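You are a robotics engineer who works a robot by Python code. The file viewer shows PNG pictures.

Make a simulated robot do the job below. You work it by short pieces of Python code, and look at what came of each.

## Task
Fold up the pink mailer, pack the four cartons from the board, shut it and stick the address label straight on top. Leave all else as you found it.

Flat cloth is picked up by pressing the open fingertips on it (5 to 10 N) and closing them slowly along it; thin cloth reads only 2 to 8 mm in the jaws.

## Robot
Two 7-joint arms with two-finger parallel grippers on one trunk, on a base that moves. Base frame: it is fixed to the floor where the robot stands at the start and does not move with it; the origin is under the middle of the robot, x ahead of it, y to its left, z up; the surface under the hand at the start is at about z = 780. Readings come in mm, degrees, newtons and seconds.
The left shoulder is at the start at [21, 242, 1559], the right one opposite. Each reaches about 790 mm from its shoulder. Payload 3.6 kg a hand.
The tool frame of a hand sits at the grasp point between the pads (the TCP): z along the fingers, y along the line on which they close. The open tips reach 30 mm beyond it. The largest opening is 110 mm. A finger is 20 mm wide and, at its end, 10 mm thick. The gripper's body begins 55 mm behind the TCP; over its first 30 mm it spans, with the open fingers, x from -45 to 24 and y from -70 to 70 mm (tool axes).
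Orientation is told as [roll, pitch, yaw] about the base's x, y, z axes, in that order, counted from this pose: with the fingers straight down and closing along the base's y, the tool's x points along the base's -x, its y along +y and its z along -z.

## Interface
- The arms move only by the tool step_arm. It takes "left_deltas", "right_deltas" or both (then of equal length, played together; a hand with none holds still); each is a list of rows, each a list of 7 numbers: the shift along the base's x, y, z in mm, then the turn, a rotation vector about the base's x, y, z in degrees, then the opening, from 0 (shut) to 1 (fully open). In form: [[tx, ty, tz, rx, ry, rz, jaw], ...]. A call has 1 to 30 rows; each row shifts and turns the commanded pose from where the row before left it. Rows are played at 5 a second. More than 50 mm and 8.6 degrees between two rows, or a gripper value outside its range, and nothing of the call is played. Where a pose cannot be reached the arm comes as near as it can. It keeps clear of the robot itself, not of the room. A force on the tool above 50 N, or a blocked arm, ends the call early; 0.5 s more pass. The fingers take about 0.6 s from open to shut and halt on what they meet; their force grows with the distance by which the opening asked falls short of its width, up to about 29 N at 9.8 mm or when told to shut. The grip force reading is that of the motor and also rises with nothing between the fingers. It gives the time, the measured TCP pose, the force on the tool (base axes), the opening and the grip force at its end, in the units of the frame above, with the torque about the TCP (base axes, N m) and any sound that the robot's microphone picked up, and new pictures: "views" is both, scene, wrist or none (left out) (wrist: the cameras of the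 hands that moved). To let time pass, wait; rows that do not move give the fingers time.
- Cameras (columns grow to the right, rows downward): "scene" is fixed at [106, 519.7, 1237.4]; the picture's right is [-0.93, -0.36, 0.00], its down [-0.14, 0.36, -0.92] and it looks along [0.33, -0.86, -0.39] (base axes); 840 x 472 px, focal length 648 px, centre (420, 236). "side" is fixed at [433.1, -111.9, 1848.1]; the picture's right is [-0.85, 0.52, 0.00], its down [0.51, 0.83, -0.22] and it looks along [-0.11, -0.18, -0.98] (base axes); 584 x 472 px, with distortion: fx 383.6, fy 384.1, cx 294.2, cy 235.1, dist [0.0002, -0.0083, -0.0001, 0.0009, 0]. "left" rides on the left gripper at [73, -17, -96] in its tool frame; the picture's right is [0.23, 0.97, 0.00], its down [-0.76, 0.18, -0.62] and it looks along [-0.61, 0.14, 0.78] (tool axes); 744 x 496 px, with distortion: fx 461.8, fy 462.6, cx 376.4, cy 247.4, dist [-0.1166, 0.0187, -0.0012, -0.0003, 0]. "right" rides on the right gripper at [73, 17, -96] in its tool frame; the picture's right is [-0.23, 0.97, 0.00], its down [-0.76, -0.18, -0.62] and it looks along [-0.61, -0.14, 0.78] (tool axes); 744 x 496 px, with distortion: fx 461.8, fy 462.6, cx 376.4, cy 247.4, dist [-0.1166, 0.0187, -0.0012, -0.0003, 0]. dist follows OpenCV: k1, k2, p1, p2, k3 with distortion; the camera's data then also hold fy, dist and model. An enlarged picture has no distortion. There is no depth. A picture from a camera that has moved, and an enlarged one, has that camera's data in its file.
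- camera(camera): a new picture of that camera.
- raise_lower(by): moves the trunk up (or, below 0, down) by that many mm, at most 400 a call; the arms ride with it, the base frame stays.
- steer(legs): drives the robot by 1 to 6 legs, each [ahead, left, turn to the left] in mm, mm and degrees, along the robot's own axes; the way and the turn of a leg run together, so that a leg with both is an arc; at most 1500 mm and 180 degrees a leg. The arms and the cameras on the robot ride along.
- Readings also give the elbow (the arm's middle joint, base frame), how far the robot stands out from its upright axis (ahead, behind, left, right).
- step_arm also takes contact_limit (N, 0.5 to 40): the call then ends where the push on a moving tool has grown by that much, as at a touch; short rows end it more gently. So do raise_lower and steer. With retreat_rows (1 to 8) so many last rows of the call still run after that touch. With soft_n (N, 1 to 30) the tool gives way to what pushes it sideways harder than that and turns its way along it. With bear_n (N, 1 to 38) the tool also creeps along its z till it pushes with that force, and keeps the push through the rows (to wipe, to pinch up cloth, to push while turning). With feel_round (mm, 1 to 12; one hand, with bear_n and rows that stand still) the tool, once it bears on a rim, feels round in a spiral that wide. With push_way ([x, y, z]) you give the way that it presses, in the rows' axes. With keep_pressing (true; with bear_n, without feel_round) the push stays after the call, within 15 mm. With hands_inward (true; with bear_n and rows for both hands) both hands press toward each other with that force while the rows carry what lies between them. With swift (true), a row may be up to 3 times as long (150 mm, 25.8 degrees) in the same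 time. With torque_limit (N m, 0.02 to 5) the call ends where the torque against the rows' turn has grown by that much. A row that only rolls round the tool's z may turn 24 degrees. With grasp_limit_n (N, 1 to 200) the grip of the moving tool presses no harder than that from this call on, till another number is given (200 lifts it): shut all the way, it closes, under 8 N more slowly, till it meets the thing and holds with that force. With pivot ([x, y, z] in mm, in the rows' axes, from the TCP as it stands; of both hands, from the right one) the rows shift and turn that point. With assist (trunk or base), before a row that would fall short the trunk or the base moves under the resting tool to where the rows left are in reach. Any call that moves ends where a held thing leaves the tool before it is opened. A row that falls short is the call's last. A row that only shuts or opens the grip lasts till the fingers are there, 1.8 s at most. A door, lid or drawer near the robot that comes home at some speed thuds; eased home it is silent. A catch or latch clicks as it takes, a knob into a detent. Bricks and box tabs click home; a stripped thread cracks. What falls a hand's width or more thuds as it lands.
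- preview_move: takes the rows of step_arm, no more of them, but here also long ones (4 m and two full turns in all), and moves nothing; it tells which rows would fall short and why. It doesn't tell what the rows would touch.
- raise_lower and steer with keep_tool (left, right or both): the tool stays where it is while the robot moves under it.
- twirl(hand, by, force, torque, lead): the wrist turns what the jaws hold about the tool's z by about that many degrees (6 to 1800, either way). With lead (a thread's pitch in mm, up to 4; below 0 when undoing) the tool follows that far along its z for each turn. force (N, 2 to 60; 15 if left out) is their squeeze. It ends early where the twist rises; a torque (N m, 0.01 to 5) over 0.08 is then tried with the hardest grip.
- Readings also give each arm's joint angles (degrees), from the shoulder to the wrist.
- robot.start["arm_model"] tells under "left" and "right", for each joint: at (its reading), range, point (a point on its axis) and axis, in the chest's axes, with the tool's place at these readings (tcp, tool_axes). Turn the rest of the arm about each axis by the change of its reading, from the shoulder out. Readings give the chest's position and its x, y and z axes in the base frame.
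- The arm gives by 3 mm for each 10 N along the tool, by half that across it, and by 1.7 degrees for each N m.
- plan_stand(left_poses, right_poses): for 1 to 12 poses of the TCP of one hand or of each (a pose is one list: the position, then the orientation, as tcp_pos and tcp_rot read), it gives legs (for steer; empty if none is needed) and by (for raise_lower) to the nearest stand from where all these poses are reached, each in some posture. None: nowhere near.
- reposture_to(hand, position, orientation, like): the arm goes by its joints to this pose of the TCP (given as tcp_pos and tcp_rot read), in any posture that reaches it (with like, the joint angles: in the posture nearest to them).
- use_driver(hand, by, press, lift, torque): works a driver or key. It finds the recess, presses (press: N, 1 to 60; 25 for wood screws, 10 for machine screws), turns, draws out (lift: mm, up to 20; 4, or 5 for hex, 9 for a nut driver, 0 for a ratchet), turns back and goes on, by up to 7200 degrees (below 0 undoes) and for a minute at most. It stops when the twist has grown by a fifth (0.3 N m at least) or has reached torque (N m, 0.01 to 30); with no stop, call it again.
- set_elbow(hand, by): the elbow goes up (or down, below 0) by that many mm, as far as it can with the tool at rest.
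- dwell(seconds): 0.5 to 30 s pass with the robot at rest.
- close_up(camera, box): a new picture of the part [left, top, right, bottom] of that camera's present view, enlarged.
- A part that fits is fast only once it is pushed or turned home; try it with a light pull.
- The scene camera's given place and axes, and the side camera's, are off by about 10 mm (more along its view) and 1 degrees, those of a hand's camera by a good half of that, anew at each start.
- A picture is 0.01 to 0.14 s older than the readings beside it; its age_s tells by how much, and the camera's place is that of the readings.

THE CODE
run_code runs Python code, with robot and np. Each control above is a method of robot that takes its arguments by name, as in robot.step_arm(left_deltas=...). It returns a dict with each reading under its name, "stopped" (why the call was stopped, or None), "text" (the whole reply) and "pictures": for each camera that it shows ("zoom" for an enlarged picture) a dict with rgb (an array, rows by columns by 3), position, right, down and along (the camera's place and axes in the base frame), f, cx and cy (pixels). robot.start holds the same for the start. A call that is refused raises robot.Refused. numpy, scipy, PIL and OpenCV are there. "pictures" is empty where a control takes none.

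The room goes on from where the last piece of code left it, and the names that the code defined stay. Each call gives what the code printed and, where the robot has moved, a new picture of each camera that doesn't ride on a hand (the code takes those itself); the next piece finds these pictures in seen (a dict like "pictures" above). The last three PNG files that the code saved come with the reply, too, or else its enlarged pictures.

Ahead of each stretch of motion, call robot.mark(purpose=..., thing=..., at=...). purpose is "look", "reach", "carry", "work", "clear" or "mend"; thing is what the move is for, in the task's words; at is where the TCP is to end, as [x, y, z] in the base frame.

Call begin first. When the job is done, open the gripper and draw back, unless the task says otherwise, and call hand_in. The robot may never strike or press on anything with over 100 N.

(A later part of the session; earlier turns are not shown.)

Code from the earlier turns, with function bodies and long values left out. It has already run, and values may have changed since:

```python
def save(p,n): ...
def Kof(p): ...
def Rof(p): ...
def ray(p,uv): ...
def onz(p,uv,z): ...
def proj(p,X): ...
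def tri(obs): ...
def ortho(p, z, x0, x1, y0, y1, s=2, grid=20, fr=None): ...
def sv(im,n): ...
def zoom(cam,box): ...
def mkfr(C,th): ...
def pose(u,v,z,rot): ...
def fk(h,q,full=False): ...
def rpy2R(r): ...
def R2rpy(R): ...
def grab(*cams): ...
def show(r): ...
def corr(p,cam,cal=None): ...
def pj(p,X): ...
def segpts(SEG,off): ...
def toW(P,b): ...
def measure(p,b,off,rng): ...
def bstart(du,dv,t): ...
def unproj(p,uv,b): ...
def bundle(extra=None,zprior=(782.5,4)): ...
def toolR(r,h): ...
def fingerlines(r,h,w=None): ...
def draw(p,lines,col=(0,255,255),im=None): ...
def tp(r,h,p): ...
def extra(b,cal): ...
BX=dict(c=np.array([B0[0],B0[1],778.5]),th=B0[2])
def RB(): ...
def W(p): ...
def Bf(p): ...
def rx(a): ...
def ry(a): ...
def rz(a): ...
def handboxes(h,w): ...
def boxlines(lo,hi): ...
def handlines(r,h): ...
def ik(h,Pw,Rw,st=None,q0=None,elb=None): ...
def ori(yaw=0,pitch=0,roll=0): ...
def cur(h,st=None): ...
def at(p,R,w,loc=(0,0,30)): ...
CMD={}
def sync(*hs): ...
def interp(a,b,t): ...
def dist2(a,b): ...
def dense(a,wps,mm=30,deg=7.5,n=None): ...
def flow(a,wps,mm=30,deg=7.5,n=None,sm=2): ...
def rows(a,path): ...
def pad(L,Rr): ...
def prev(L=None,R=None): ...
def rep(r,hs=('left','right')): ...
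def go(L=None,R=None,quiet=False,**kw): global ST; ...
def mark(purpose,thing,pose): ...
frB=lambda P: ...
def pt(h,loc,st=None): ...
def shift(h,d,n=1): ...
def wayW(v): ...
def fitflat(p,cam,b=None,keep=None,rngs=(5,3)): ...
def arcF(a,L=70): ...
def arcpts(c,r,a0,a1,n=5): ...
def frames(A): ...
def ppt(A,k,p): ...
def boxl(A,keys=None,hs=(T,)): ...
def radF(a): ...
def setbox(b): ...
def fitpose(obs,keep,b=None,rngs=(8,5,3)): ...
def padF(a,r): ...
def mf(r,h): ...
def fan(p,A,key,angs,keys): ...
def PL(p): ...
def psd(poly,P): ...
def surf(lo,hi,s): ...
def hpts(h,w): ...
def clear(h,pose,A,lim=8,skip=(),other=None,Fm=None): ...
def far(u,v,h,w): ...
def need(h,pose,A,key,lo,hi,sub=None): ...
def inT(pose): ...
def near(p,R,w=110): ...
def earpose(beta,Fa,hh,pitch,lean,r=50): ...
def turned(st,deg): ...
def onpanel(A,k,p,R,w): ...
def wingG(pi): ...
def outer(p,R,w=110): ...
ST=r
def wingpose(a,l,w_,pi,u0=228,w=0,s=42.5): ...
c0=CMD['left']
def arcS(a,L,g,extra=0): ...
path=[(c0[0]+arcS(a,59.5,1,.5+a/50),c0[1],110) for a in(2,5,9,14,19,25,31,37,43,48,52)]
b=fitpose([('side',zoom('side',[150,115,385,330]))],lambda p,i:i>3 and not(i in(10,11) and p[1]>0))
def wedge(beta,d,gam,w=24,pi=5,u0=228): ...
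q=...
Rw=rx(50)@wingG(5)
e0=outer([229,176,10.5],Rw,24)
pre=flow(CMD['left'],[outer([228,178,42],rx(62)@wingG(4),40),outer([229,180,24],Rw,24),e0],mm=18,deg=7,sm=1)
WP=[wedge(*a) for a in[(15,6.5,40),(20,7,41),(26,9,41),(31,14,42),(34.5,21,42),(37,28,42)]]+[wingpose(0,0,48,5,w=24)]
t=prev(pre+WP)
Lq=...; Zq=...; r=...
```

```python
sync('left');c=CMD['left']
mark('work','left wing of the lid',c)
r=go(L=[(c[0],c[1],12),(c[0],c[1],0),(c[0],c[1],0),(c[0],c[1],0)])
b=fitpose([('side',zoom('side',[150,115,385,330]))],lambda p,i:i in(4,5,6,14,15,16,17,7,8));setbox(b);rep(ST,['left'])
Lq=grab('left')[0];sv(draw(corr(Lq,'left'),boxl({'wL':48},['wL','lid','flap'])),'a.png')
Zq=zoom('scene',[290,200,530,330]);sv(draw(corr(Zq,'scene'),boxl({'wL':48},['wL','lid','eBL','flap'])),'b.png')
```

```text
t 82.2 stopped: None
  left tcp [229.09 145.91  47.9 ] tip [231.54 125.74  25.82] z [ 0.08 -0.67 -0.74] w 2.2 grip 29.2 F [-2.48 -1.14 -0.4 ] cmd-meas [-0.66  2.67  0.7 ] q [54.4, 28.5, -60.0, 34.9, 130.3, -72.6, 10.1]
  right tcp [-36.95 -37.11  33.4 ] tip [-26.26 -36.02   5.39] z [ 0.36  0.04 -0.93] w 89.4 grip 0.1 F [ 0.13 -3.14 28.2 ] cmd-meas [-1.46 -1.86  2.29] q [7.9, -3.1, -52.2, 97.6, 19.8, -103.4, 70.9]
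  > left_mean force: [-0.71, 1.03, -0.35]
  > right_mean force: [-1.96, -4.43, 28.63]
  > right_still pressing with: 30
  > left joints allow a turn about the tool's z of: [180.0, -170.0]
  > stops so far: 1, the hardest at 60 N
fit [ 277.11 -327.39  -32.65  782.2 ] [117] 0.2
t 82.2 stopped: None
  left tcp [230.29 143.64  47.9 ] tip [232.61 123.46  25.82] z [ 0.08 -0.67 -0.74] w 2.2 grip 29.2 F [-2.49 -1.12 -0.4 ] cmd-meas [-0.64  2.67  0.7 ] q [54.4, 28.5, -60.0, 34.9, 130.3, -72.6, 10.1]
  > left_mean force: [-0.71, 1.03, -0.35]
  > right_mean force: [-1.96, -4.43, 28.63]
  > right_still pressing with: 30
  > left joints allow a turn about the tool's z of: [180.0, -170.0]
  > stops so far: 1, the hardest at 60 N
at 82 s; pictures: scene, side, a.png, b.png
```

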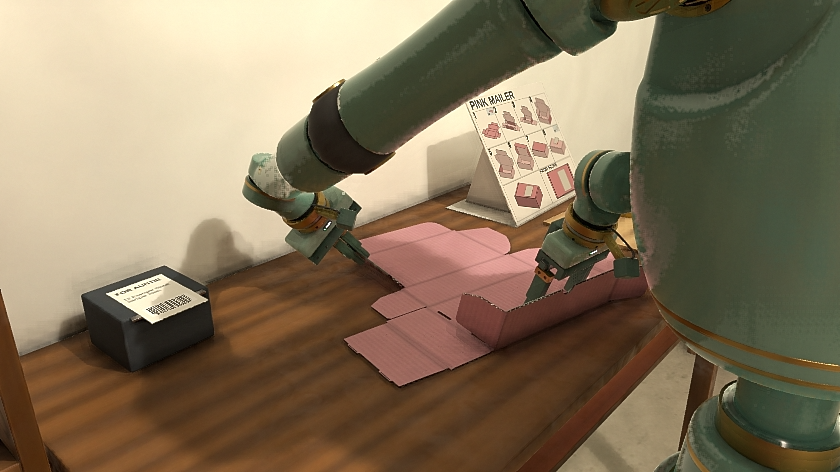

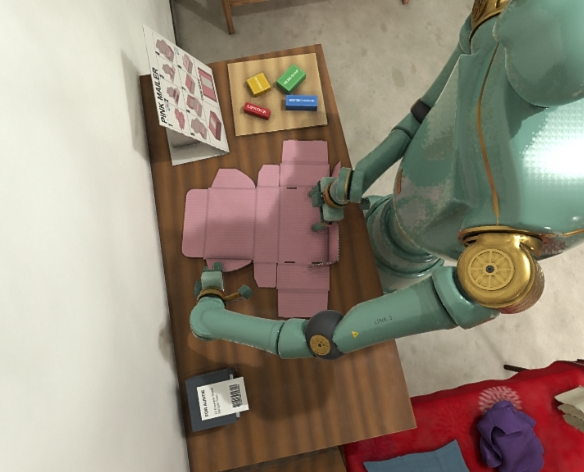

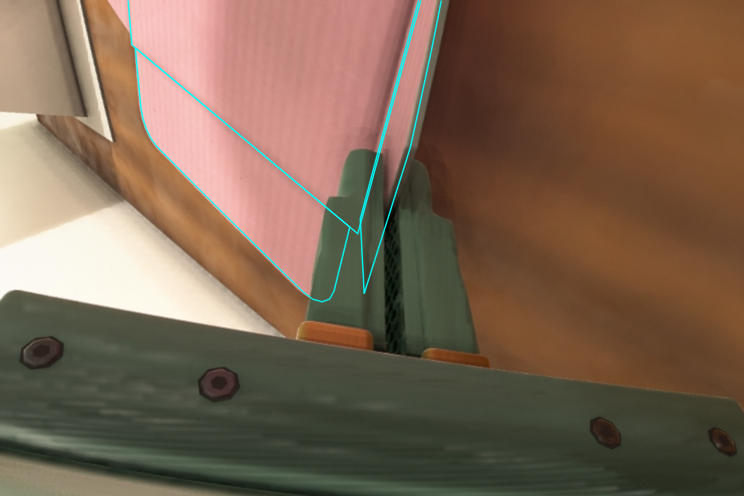

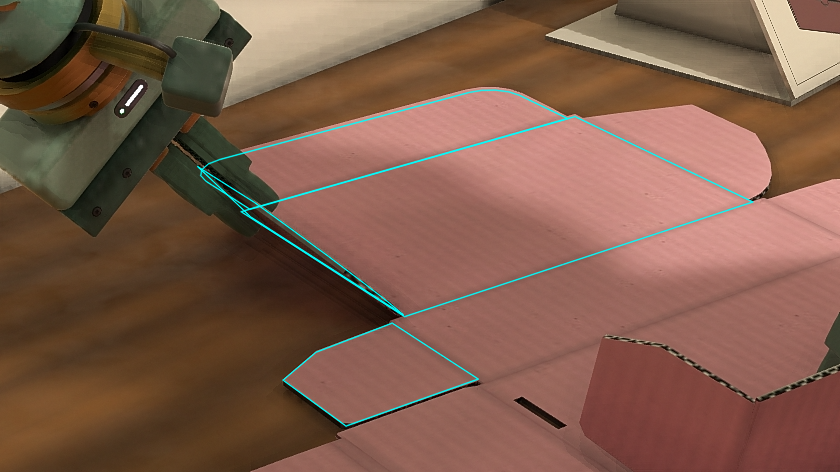

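```python
pm,Rm,_=cur('left');Rk,tk=frames({'wL':48})['wL'];tipl=Rk.T@(pm+30*Rm[:,2]-tk);Gm=Rk.T@Rm
pi0=np.degrees(np.arctan2(Gm[0,2],-Gm[1,2]));print(tipl,pi0,Gm)
s0=(tipl[1]-105+59.5)/2;dd=(59.5-(tipl[1]-105))/2;u0=tipl[0]-dd*np.tan(np.radians(pi0))
def wp(a,l,w_,pi):
    G=wingG(pi);p=np.array([u0,105+s0,1.5])-G[:,2]*(30-dd)
    q=onpanel({'B':a,'lid':l,'wL':w_},'wL',p,G,0);return (q[0]+wofs,q[1],0)
wofs=np.zeros(3);wofs=pm-wp(0,0,48,pi0)[0];print(s0,u0,wofs)
CMD['left']=(pm,CMD['left'][1],0)
KA=np.array([(0,0,48,pi0),(15,3,42,pi0),(30,4,34,pi0),(60,4,20,1),(90,4,8,-8),(110,2,4,-15),(125,-14,4,-15),(138,-30,4,-15),(152,-49,4,-15)])
def swing(a): return wp(a,*[np.interp(a,KA[:,0],KA[:,i]) for i in(1,2,3)])
def stA(a): return dict(zip(('B','lid','wL'),[a]+[np.interp(a,KA[:,0],KA[:,i]) for i in(1,2)]))
path=[swing(a) for a in(3,8,14,20,26,32,38,44,50)]
mark('work','back wall and lid',path[-1]);r=go(L=path,contact_limit=12);print(RB().T@r['left_wrist_torque'])
Zq=zoom('scene',[330,130,630,360]);sv(draw(corr(Zq,'scene'),boxl(stA(50),['wL','lid','eBL','flap','B','oL'])),'b.png')
```

```text
[232.61 135.43   4.06] 4.437985303436508 [[-1.    0.01  0.08]
 [-0.08 -0.01 -1.  ]
 [-0.01 -1.    0.01]]
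44.962746509956915 231.48534824094597 [ 0.   -1.77  1.53]
t 87.9 stopped: None
  left tcp [148.96 160.29 144.1 ] tip [159.98 133.03 138.15] z [ 0.37 -0.91 -0.2 ] w 2.2 grip 28.8 F [-0.43 -2.29 -4.9 ] cmd-meas [-0.54 -2.15  0.13] q [14.9, 43.9, -23.2, 80.3, 147.0, -57.9, -48.7]
  right tcp [-36.99 -37.37  33.6 ] tip [-26.29 -36.31   5.59] z [ 0.36  0.04 -0.93] w 89.4 grip 0.0 F [ 0.33 -3.11 28.3 ] cmd-meas [-1.4  -2.16  2.09] q [7.9, -3.1, -52.2, 97.6, 19.8, -103.4, 70.8]
  > right_still pressing with: 30
  > left joints allow a turn about the tool's z of: [150.0, -230.0]
  > stops so far: 1, the hardest at 60 N
[-0.41 -0.1   0.42]
at 88 s; pictures: scene, side, b.png
```

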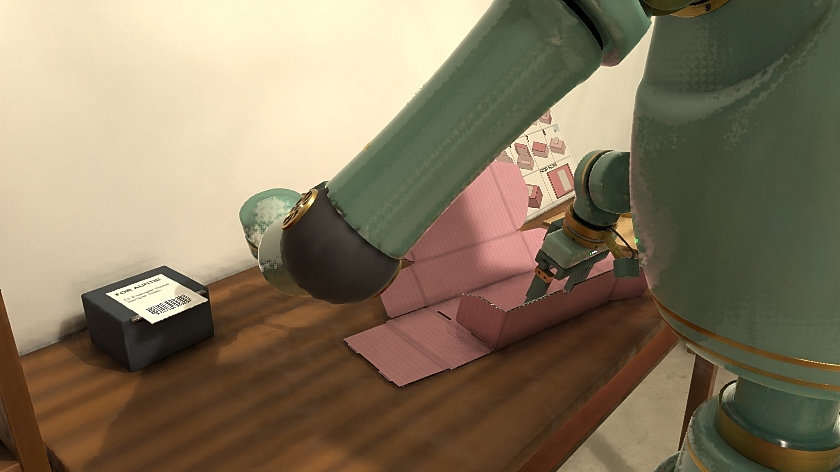

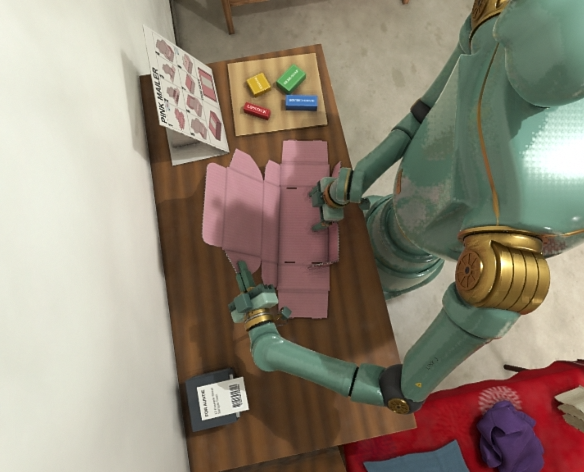

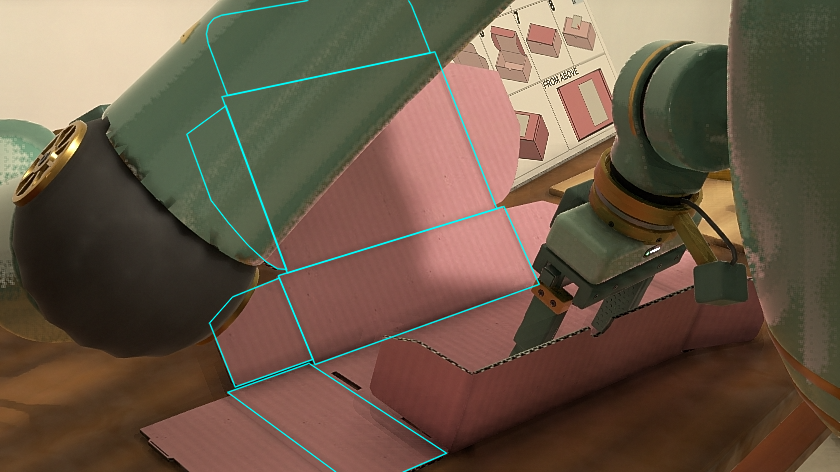

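```python
path=[swing(a) for a in(56,62,68,74,80,86,92,98,104,110)]
print(prev(path+[swing(a) for a in(120,130,140,152)]))
mark('work','back wall and lid',path[-1]);r=go(L=path,contact_limit=12);print(RB().T@r['left_wrist_torque'])
Zq=zoom('scene',[330,100,630,380]);sv(draw(corr(Zq,'scene'),boxl(stA(110),['wL','lid','eBL','flap','B','oL'])),'b.png')
Lq=grab('left')[0];sv(draw(corr(Lq,'left'),boxl(stA(110),['wL','lid','eBL','B','oL'])),'a.png')
```

```text
every row is in reach
t 94.2 stopped: None
  left tcp [  9.64 167.7  155.6 ] tip [ 13.88 138.7  149.17] z [ 0.14 -0.97 -0.21] w 2.2 grip 28.8 F [ 3.25  3.27 -4.8 ] cmd-meas [-1.87 -4.71 -0.76] q [-11.3, 38.9, 2.0, 101.2, 139.9, -80.4, -90.8]
  right tcp [-38.55 -37.53  34.3 ] tip [-28.08 -36.14   6.22] z [ 0.35  0.05 -0.94] w 89.4 grip 0.1 F [-3.77 -4.31 30.9 ] cmd-meas [ 0.16 -2.    1.39] q [7.9, -2.7, -52.3, 98.0, 20.8, -103.5, 69.8]
  > right_still pressing with: 30
  > left joints allow a turn about the tool's z of: [130.0, -290.0]
  > stops so far: 1, the hardest at 60 N
[-0.5   0.01 -0.04]
at 94 s; pictures: scene, side, b.png, a.png
```

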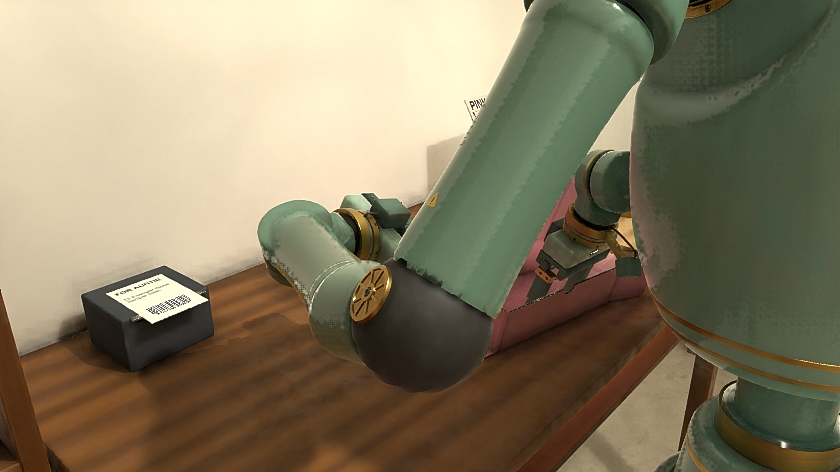

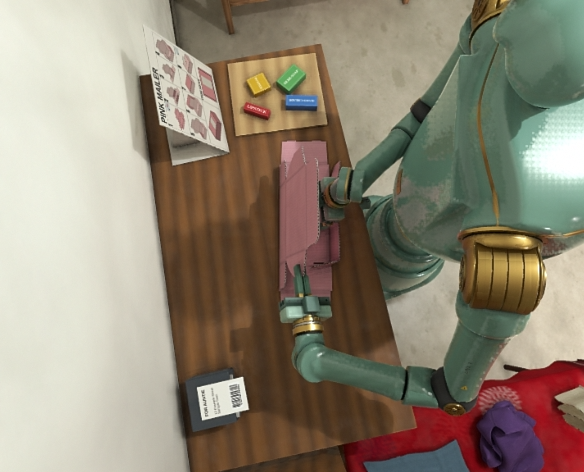

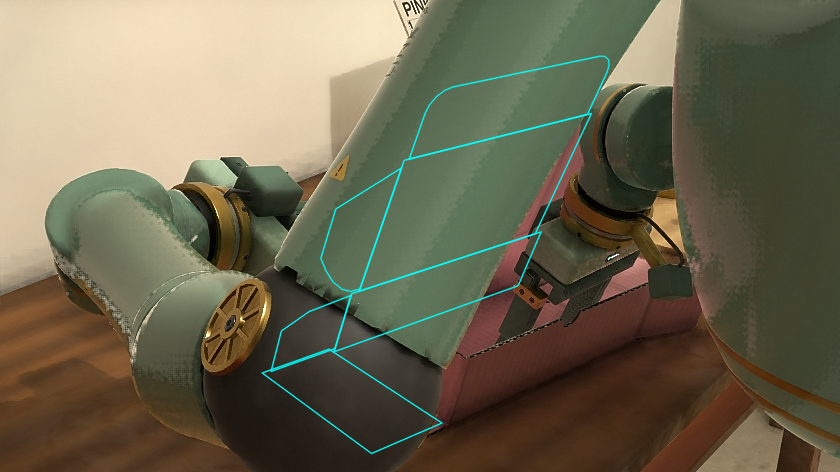

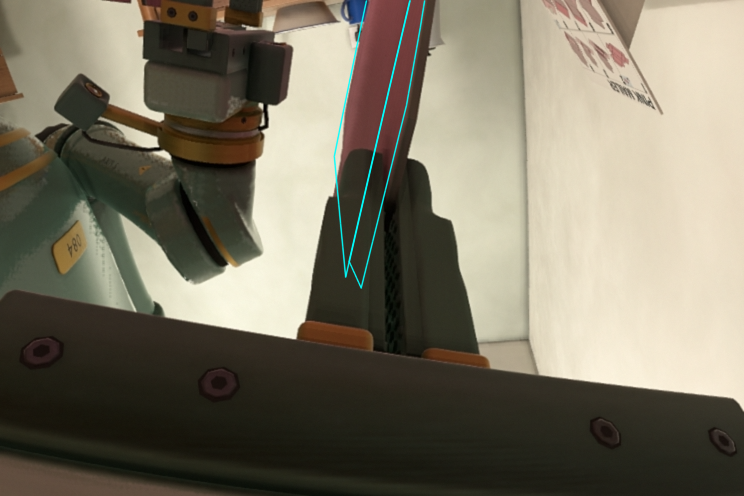

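```python
path=[swing(a) for a in(115,120,125,130,135)]
mark('work','back wall and lid',path[-1]);r=go(L=path,contact_limit=18);print(RB().T@r['left_wrist_torque'])
Zq=zoom('side',[250,125,370,320]);sv(draw(corr(Zq,'side'),boxl(stA(135),['wL','lid','eBL','flap','B','oL','iL','iR'])),'b.png')
Lq=grab('left')[0];sv(draw(corr(Lq,'left'),boxl(stA(135),['wL','lid','eBL','B','oL'])),'a.png')
Rq=grab('right')[0];sv(draw(corr(Rq,'right'),boxl(stA(135),['lid','eBL','eBR','B'])),'c.png')
```

```text
t 95.8 stopped: None
  left tcp [-10.63 166.34 146.7 ] tip [ -6.33 137.38 140.18] z [ 0.14 -0.97 -0.22] w 2.4 grip 28.7 F [3.47 4.6  4.8 ] cmd-meas [-1.91 -3.36 -5.89] q [-15.2, 38.3, 3.0, 102.7, 139.6, -79.7, -91.5]
  right tcp [-38.88 -37.39  34.  ] tip [-28.4  -36.09   5.92] z [ 0.35  0.04 -0.94] w 89.4 grip 0.0 F [-3.63 -3.04 29.  ] cmd-meas [ 0.49 -2.14  1.69] q [8.0, -2.7, -52.4, 97.9, 20.7, -103.5, 69.6]
  > right_still pressing with: 30
  > left joints allow a turn about the tool's z of: [130.0, -290.0]
  > stops so far: 1, the hardest at 60 N
[-0.5  -0.74  0.17]
at 96 s; pictures: scene, side, b.png, a.png, c.png
```

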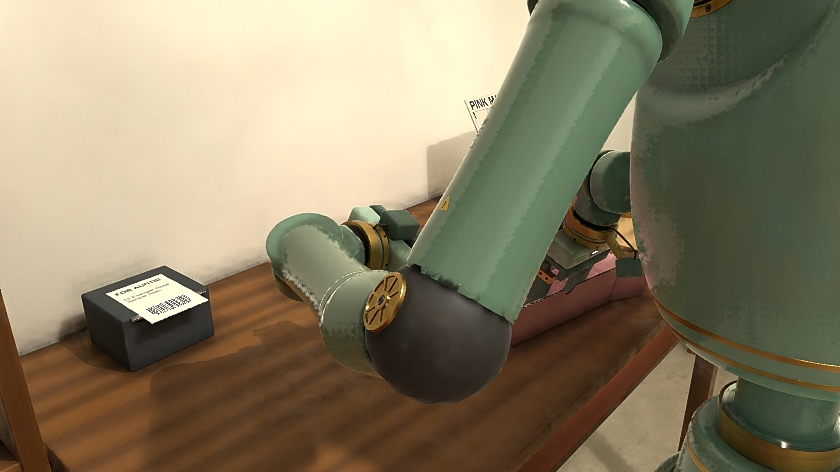

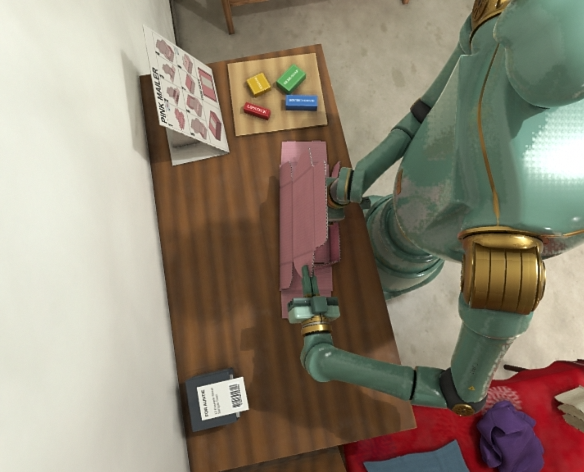

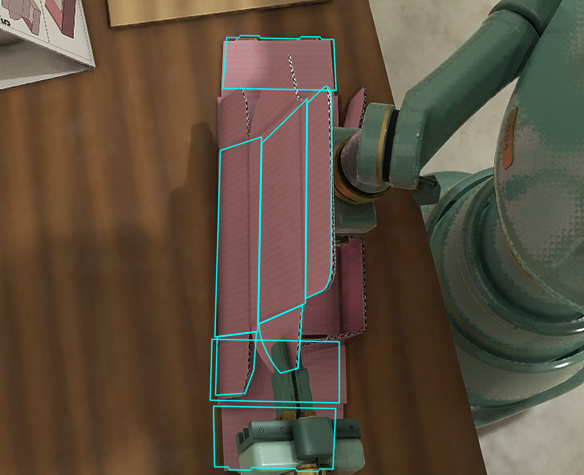

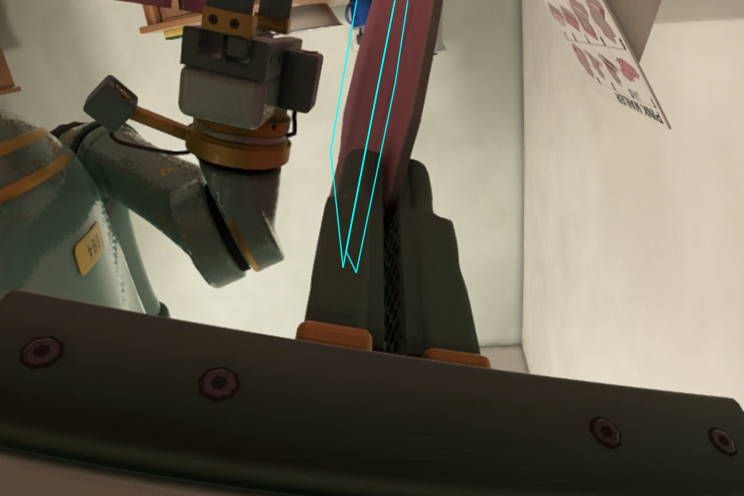

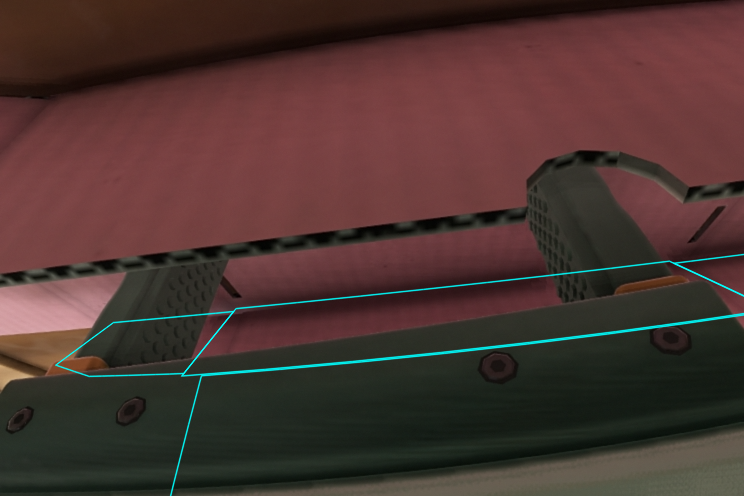

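```python
Zq=zoom('side',[255,128,365,325]);Zc_=corr(Zq,'side')
sv(ortho(Zc_,2.9,-130,130,-290,290,2,20,frB),'a.png')
Lq=grab('left')[0];ZZ=zoom('left',[280,0,500,300]);save(ZZ,'b.png')
```

```text
at 96 s; pictures: a.png, b.png
```

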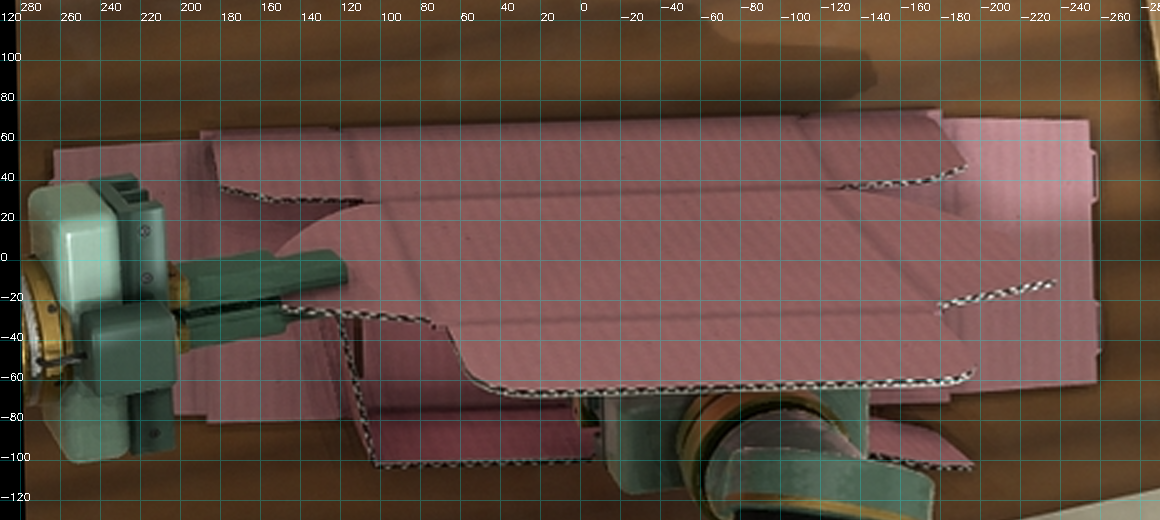

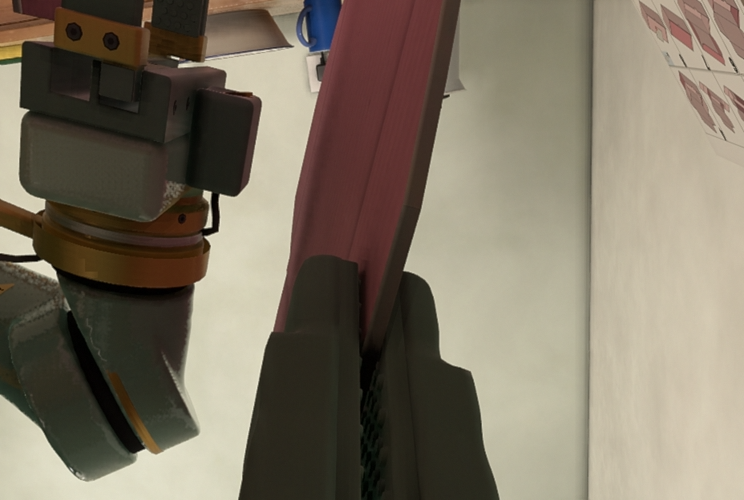

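```python
c=W([-3,3.3,0]);setbox([c[0],c[1],BX['th']+1.6])
print(cur('left')[0],wp(121,-9,4,-15)[0],CMD['left'][0])
def swz(a,lam,dz,du=0): p=wp(a,lam-a,4,-15);return (p[0]+[du,0,dz],p[1],0)
path=[swz(127,109,-5),swz(132,108,-6),swz(137,107,-7.5),swz(141,106,-8.5)]
for p in path: print(p[0])
mark('work','back wall and lid',path[-1]);r=go(L=path+[path[-1]],contact_limit=14);print(RB().T@r['left_wrist_torque'])
def mom(r,hinge):
    p=cur('left',r)[0];F=RB().T@np.array(r['left_ft_force']);t=RB().T@np.array(r['left_wrist_torque']);return (t+np.cross((p-hinge)/1000,F))[1].round(2)
print(mom(r,np.array([19,0,48])),mom(r,np.array([71,0,1.5])))
Zq=zoom('side',[255,128,365,325]);sv(ortho(corr(Zq,'side'),2.9,-130,130,-290,290,2,20,frB),'a.png')
Rq=grab('right')[0];sv(fan(corr(Rq,'right'),{'lid':-30},'B',(130,140),['B','eBL','eBR']),'c.png')
```

```text
[ -3.07 163.19 146.7 ] [ -4.25 162.99 149.11] [ -5.08 159.89 140.81]
[ -5.7  162.99 141.99]
[ -8.83 162.99 137.73]
[-11.59 162.99 132.54]
[-13.21 162.99 128.42]
t 97.4 stopped: stopped in row 5 (left hand): the force on the tool changed by as much as was asked; the commanded pose now lies on the row's line, as far along as the tool got
  left tcp [ -7.17 163.99 140.3 ] tip [ -3.22 135.   133.68] z [ 0.13 -0.97 -0.22] w 2.6 grip 29.3 F [ 3.5  -1.74  2.  ] cmd-meas [ -6.03  -1.01 -11.88] q [-16.9, 37.7, 3.7, 103.3, 138.9, -78.7, -91.6]
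  right tcp [-37.   -39.67  34.  ] tip [-26.49 -38.67   5.92] z [ 0.35  0.03 -0.94] w 89.4 grip 0.0 F [-4.54 -2.73 31.5 ] cmd-meas [ 0.43 -2.15  1.69] q [8.0, -2.8, -52.4, 97.8, 20.7, -103.5, 69.7]
  > right_still pressing with: 30
  > left joints allow a turn about the tool's z of: [130.0, -290.0]
  > stops so far: 1, the hardest at 60 N
  > stopped in row 5 (left hand): the force on the tool changed by as much as was asked; the commanded pose now lies on the row's line, as far along as the tool got
[-0.34 -0.59  0.2 ]
-0.21 0.06
at 97 s; pictures: scene, side, a.png, c.png
```

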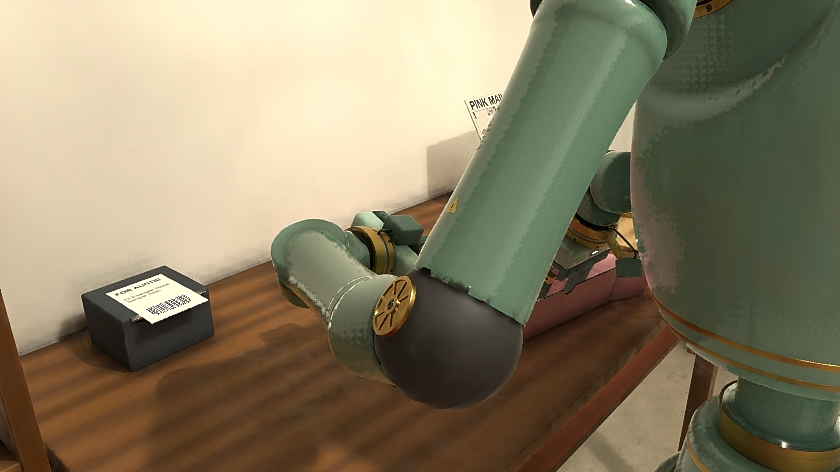

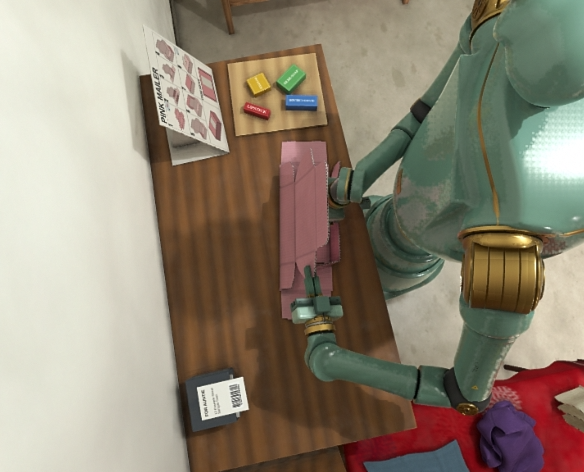

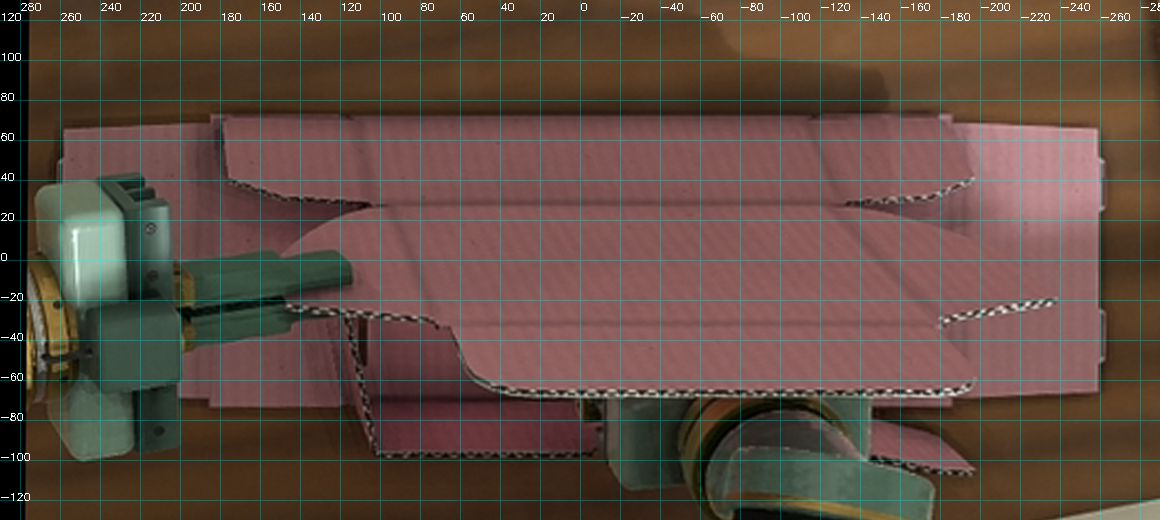

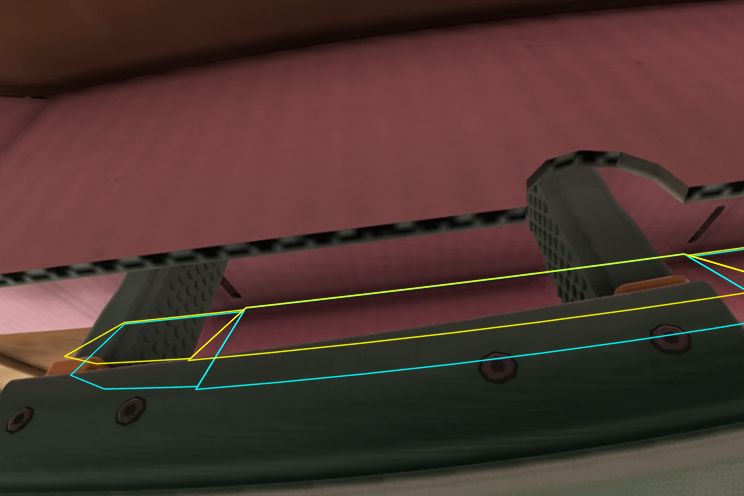

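```python
sync('left');CMD['left']=(*CMD['left'][:2],0)
print(cur('left')[0],wp(130,-19,4,-15)[0])
path=[swz(131,104,-4),swz(133,98,-6),swz(137,95,-8),swz(142,94,-10),swz(147,94,-12),swz(151,94,-13.5)]
for p in path: print(p[0])
print(clear('left',(*path[-1][:2],3),{'F':76,'eFL':80,'B':151,'lid':-57,'wL':4},skip=['wL','lid'],lim=40))
mark('work','back wall and lid',path[-1]);r=go(L=path+[path[-1]]*2,contact_limit=30);print(RB().T@r['left_wrist_torque'])
print(mom(r,np.array([14,0,41])),mom(r,np.array([71,0,1.5])))
Zq=zoom('side',[255,128,365,325]);sv(ortho(corr(Zq,'side'),2.9,-130,130,-290,290,2,20,frB),'a.png')
Lq=grab('left')[0];save(Lq,'c.png')
```

```text
[ -7.17 163.99 140.3 ] [-11.61 162.99 143.45]
[ -1.63 162.99 142.64]
[  6.25 162.99 141.34]
[  7.73 162.99 136.69]
[  5.44 162.99 130.28]
[  1.92 162.99 123.35]
[ -0.58 162.99 117.69]
[(28.4, 'cam', 'iL'), (30.2, 'cam', 'table'), (35.2, 'tipm', 'eFL')]
t 99.6 stopped: stopped in row 7 (left hand): the force on the tool changed by as much as was asked; the commanded pose now lies on the row's line, as far along as the tool got
  left tcp [  2.7  164.45 137.6 ] tip [  5.29 135.5  130.19] z [ 0.09 -0.97 -0.25] w 2.2 grip 29.7 F [1.34 0.1  5.4 ] cmd-meas [ -3.28  -1.47 -19.91] q [-12.4, 42.1, -1.8, 100.3, 140.7, -77.8, -79.3]
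  right tcp [-37.05 -39.59  34.  ] tip [-26.45 -38.56   5.96] z [ 0.35  0.03 -0.93] w 89.4 grip 0.0 F [-2.6  -3.43 30.8 ] cmd-meas [ 0.48 -2.24  1.69] q [8.1, -2.8, -52.5, 97.8, 20.6, -103.4, 69.7]
  > right_still pressing with: 30
  > left joints allow a turn about the tool's z of: [150.0, -270.0]
  > stops so far: 1, the hardest at 60 N
  > stopped in row 7 (left hand): the force on the tool changed by as much as was asked; the commanded pose now lies on the row's line, as far along as the tool got
[-0.25 -0.41  0.13]
-0.22 0.14
at 100 s; pictures: scene, side, a.png, c.png
```

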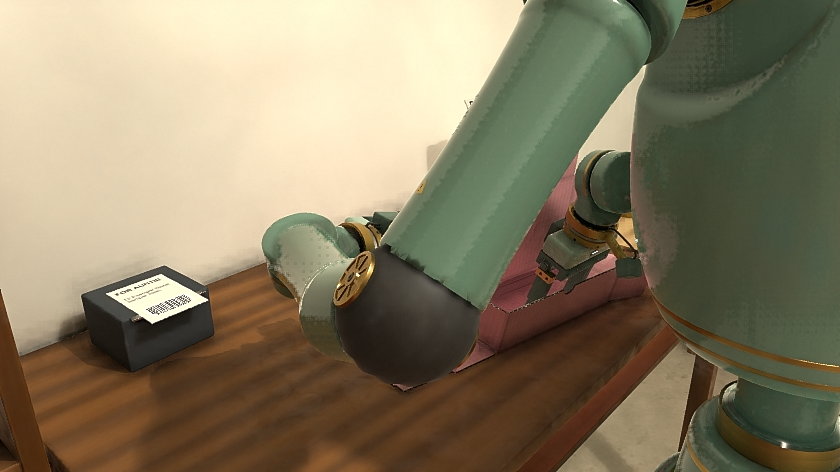

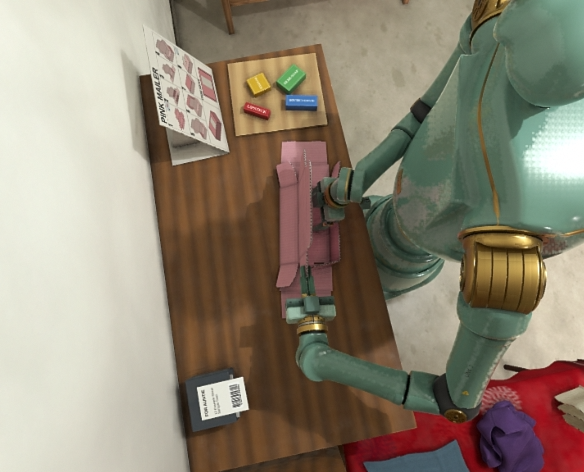

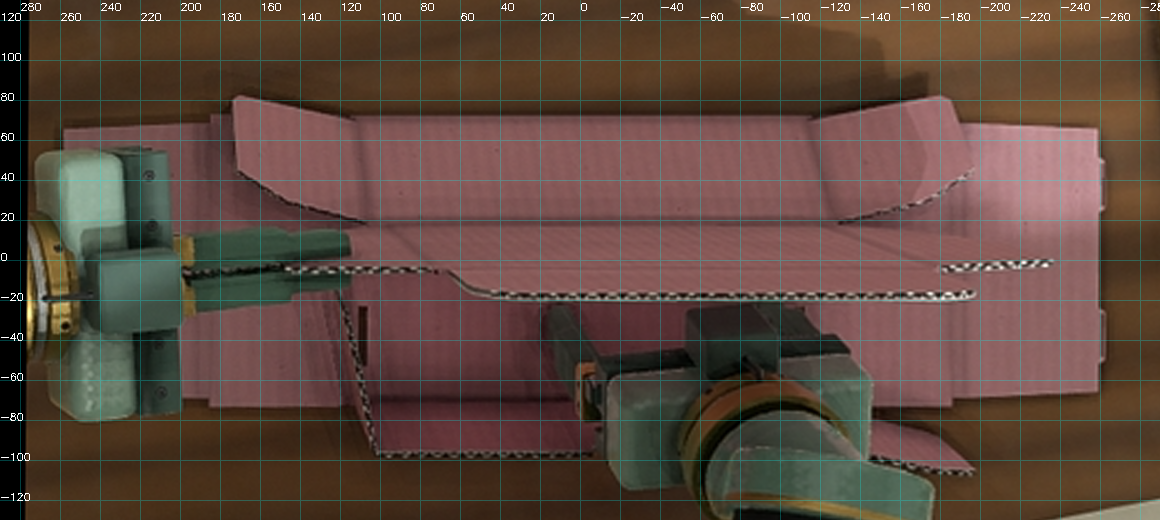

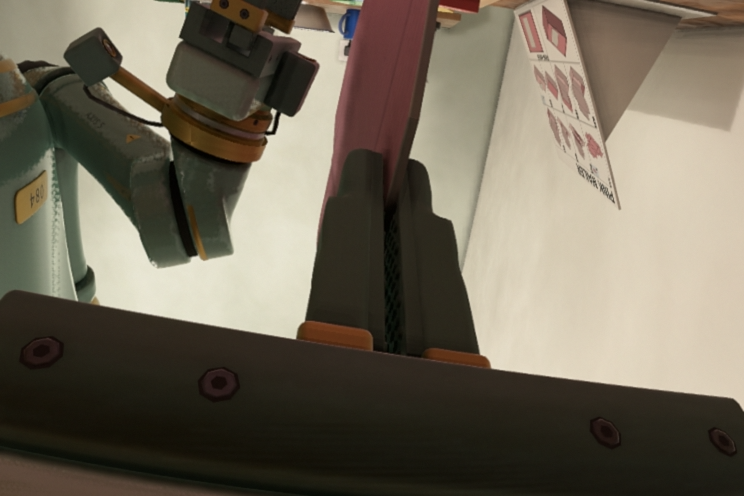

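```python
sync('left');CMD['left']=(*CMD['left'][:2],0);c=CMD['left']
path=dense(c,[(c[0]+[-3.5,0,0],c[1],0)],n=6);path+=[path[-1]]*10
mark('work','back wall and lid',(c[0]+[-3.5,0,-8],));r=go(L=path,bear_n=30,push_way=[0,0,-1]);print(RB().T@r['left_wrist_torque'])
Zq=zoom('side',[255,128,365,325]);sv(ortho(corr(Zq,'side'),2.9,-130,130,-290,290,2,20,frB),'a.png')
```

```text
t 103.2 stopped: None
  left tcp [ -3.18 163.36 122.7 ] tip [ -1.09 134.41 115.14] z [ 0.07 -0.97 -0.25] w 2.1 grip 29.5 F [-3.96  0.18 14.2 ] cmd-meas [ 2.38  1.09 14.9 ] q [-12.0, 41.2, -3.0, 97.8, 140.9, -79.3, -80.5]
  right tcp [-37.05 -39.59  34.  ] tip [-26.4  -38.57   5.97] z [ 0.36  0.03 -0.93] w 89.4 grip 0.0 F [-1.66 -2.28 29.8 ] cmd-meas [ 0.48 -2.24  1.69] q [8.1, -2.8, -52.5, 97.6, 20.5, -103.2, 69.7]
  > left_mean force: [-2.58, 1.75, 17.54]
  > right_mean force: [-2.48, -1.15, 29.89]
  > right_still pressing with: 30
  > left joints allow a turn about the tool's z of: [140.0, -280.0]
  > stops so far: 1, the hardest at 60 N
[-0.11  0.   -0.15]
at 104 s; pictures: scene, side, a.png
```

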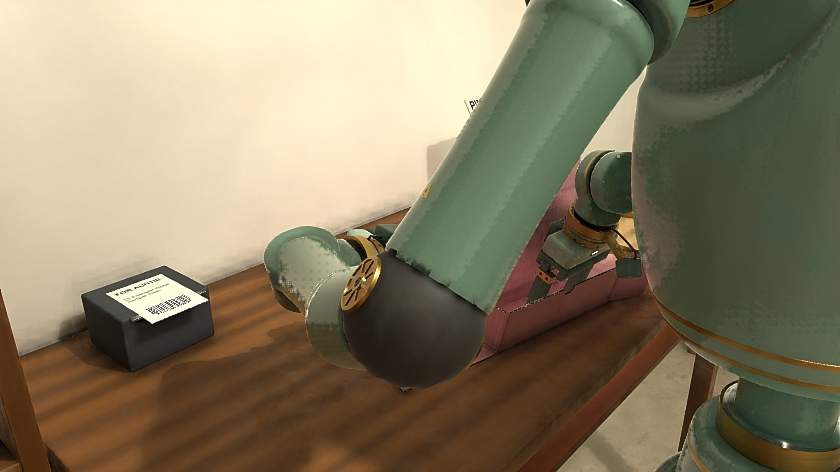

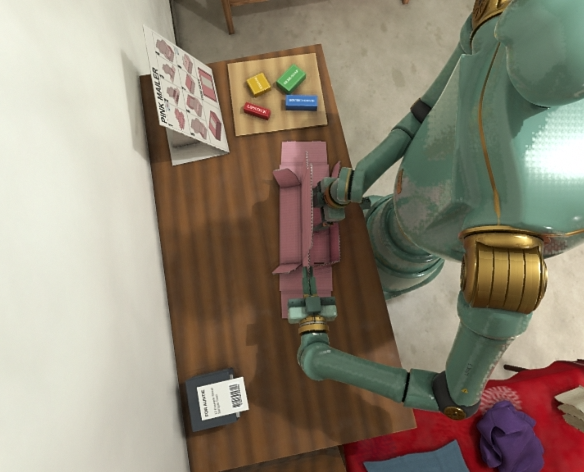

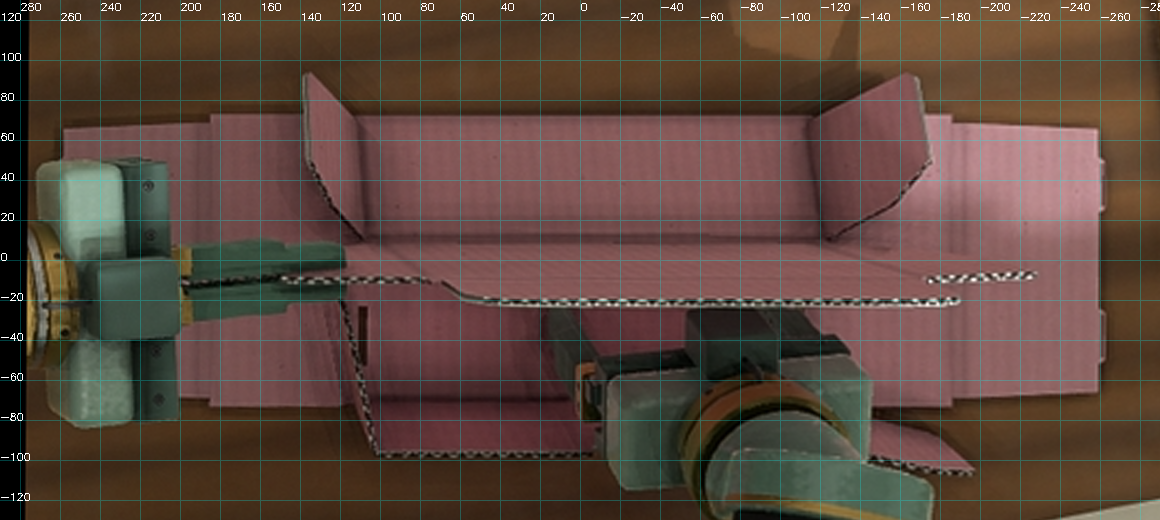

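```python
pm,Rm,_=cur('left');CMD['left']=(pm+[0.5,0,-7.5],CMD['left'][1],0)
ofs=pm-wp(153,-58,4,-15)[0];print(ofs)
path=[swz(a,l,-4) for a,l in((150,95),(143,94),(135,92),(126,89),(117,85),(108,81),(99,76),(91,71),(85,67))]
mark('work','back wall and lid',path[-1]);r=go(L=path+[path[-1]]*2);print(mf(r,'left'),RB().T@r['left_wrist_torque'])
print(mom(r,np.array([77,0,70])),mom(r,np.array([71,0,1.5])))
Zq=zoom('side',[215,128,365,325]);sv(draw(corr(Zq,'side'),boxl({'B':85,'lid':-18,'wL':4,'eBL':-15,'eBR':-15,'F':75,'eFL':80,'eFR':-13})),'a.png')
```

```text
[ 0.18  0.38 -6.14]
t 106.0 stopped: None
  left tcp [111.78 163.59 158.9 ] tip [110.51 134.75 150.72] z [-0.04 -0.96 -0.27] w 2.1 grip 29.1 F [-0.31 -2.4  -3.7 ] cmd-meas [-1.45 -0.6  -1.57] q [20.6, 45.2, -23.0, 76.8, 150.9, -89.9, -44.4]
  right tcp [-36.42 -39.67  34.  ] tip [-25.85 -38.74   5.94] z [ 0.35  0.03 -0.94] w 89.4 grip 0.1 F [-3.39 -1.93 30.5 ] cmd-meas [-0.16 -2.15  1.69] q [8.0, -3.0, -52.4, 97.7, 20.4, -103.5, 70.1]
  > left_mean force: [-1.46, -2.21, -4.88]
  > right_mean force: [-4.15, -0.64, 30.92]
  > right_still pressing with: 30
  > left joints allow a turn about the tool's z of: [180.0, -230.0]
  > stops so far: 1, the hardest at 60 N
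[-0.11 -2.65 -4.88] [-0.11 -0.05  0.14]
0.05 0.05
at 106 s; pictures: scene, side, a.png
```

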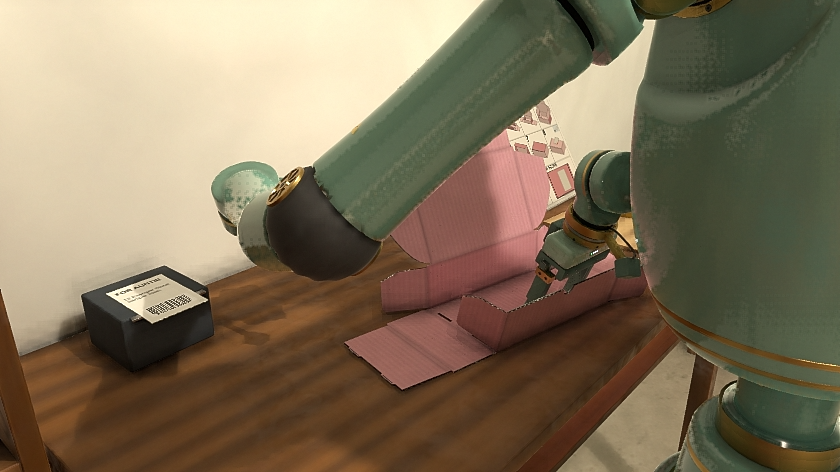

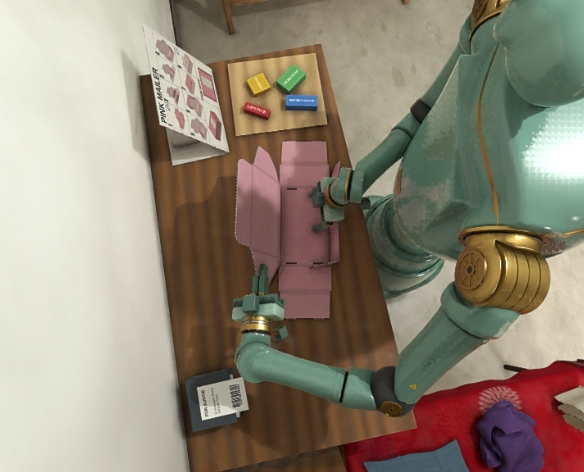

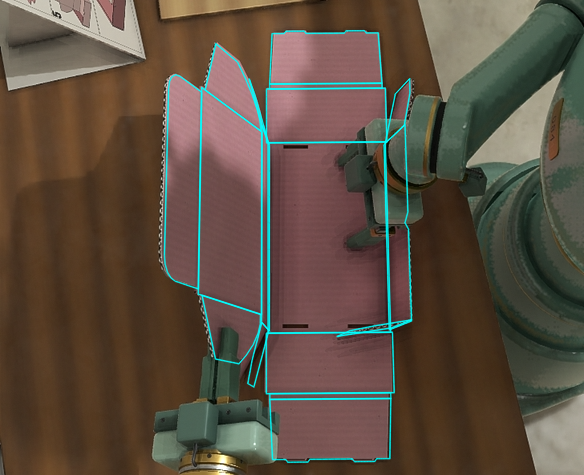

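```python
c=CMD['left'];z=c[1][:,2]
p1=(c[0]+[0,0,-2],c[1],26);p2=(c[0]-z*22,c[1],34);p3=(c[0]-z*48+[5,0,0],c[1],34)
mark('clear','left wing of the lid',p3);r=go(L=[p1,p1,p2,p3])
Zq=zoom('side',[215,128,365,325]);A={'B':80,'lid':-20,'wL':8,'eBL':-15,'eBR':-15,'F':75,'eFL':80,'eFR':-13};sv(draw(corr(Zq,'side'),boxl(A)),'a.png')
Zq=zoom('scene',[330,120,600,390]);sv(draw(corr(Zq,'scene'),boxl(A)),'b.png')
```

```text
t 107.4 stopped: None
  left tcp [117.97 209.92 170.7 ] tip [116.62 181.   162.84] z [-0.04 -0.96 -0.26] w 34.5 grip 0.0 F [-0.89 -0.07 -0.6 ] cmd-meas [-0.76 -0.68 -0.67] q [21.3, 47.2, -18.8, 71.1, 156.7, -99.8, -42.3]
  right tcp [-36.42 -39.67  34.  ] tip [-25.8  -38.75   5.96] z [ 0.35  0.03 -0.93] w 89.4 grip 0.0 F [-2.12 -2.68 30.8 ] cmd-meas [-0.16 -2.15  1.69] q [8.0, -3.0, -52.4, 97.7, 20.4, -103.4, 70.1]
  > right_still pressing with: 30
  > left joints allow a turn about the tool's z of: [180.0, -220.0]
  > stops so far: 1, the hardest at 60 N
at 107 s; pictures: scene, side, a.png, b.png
```

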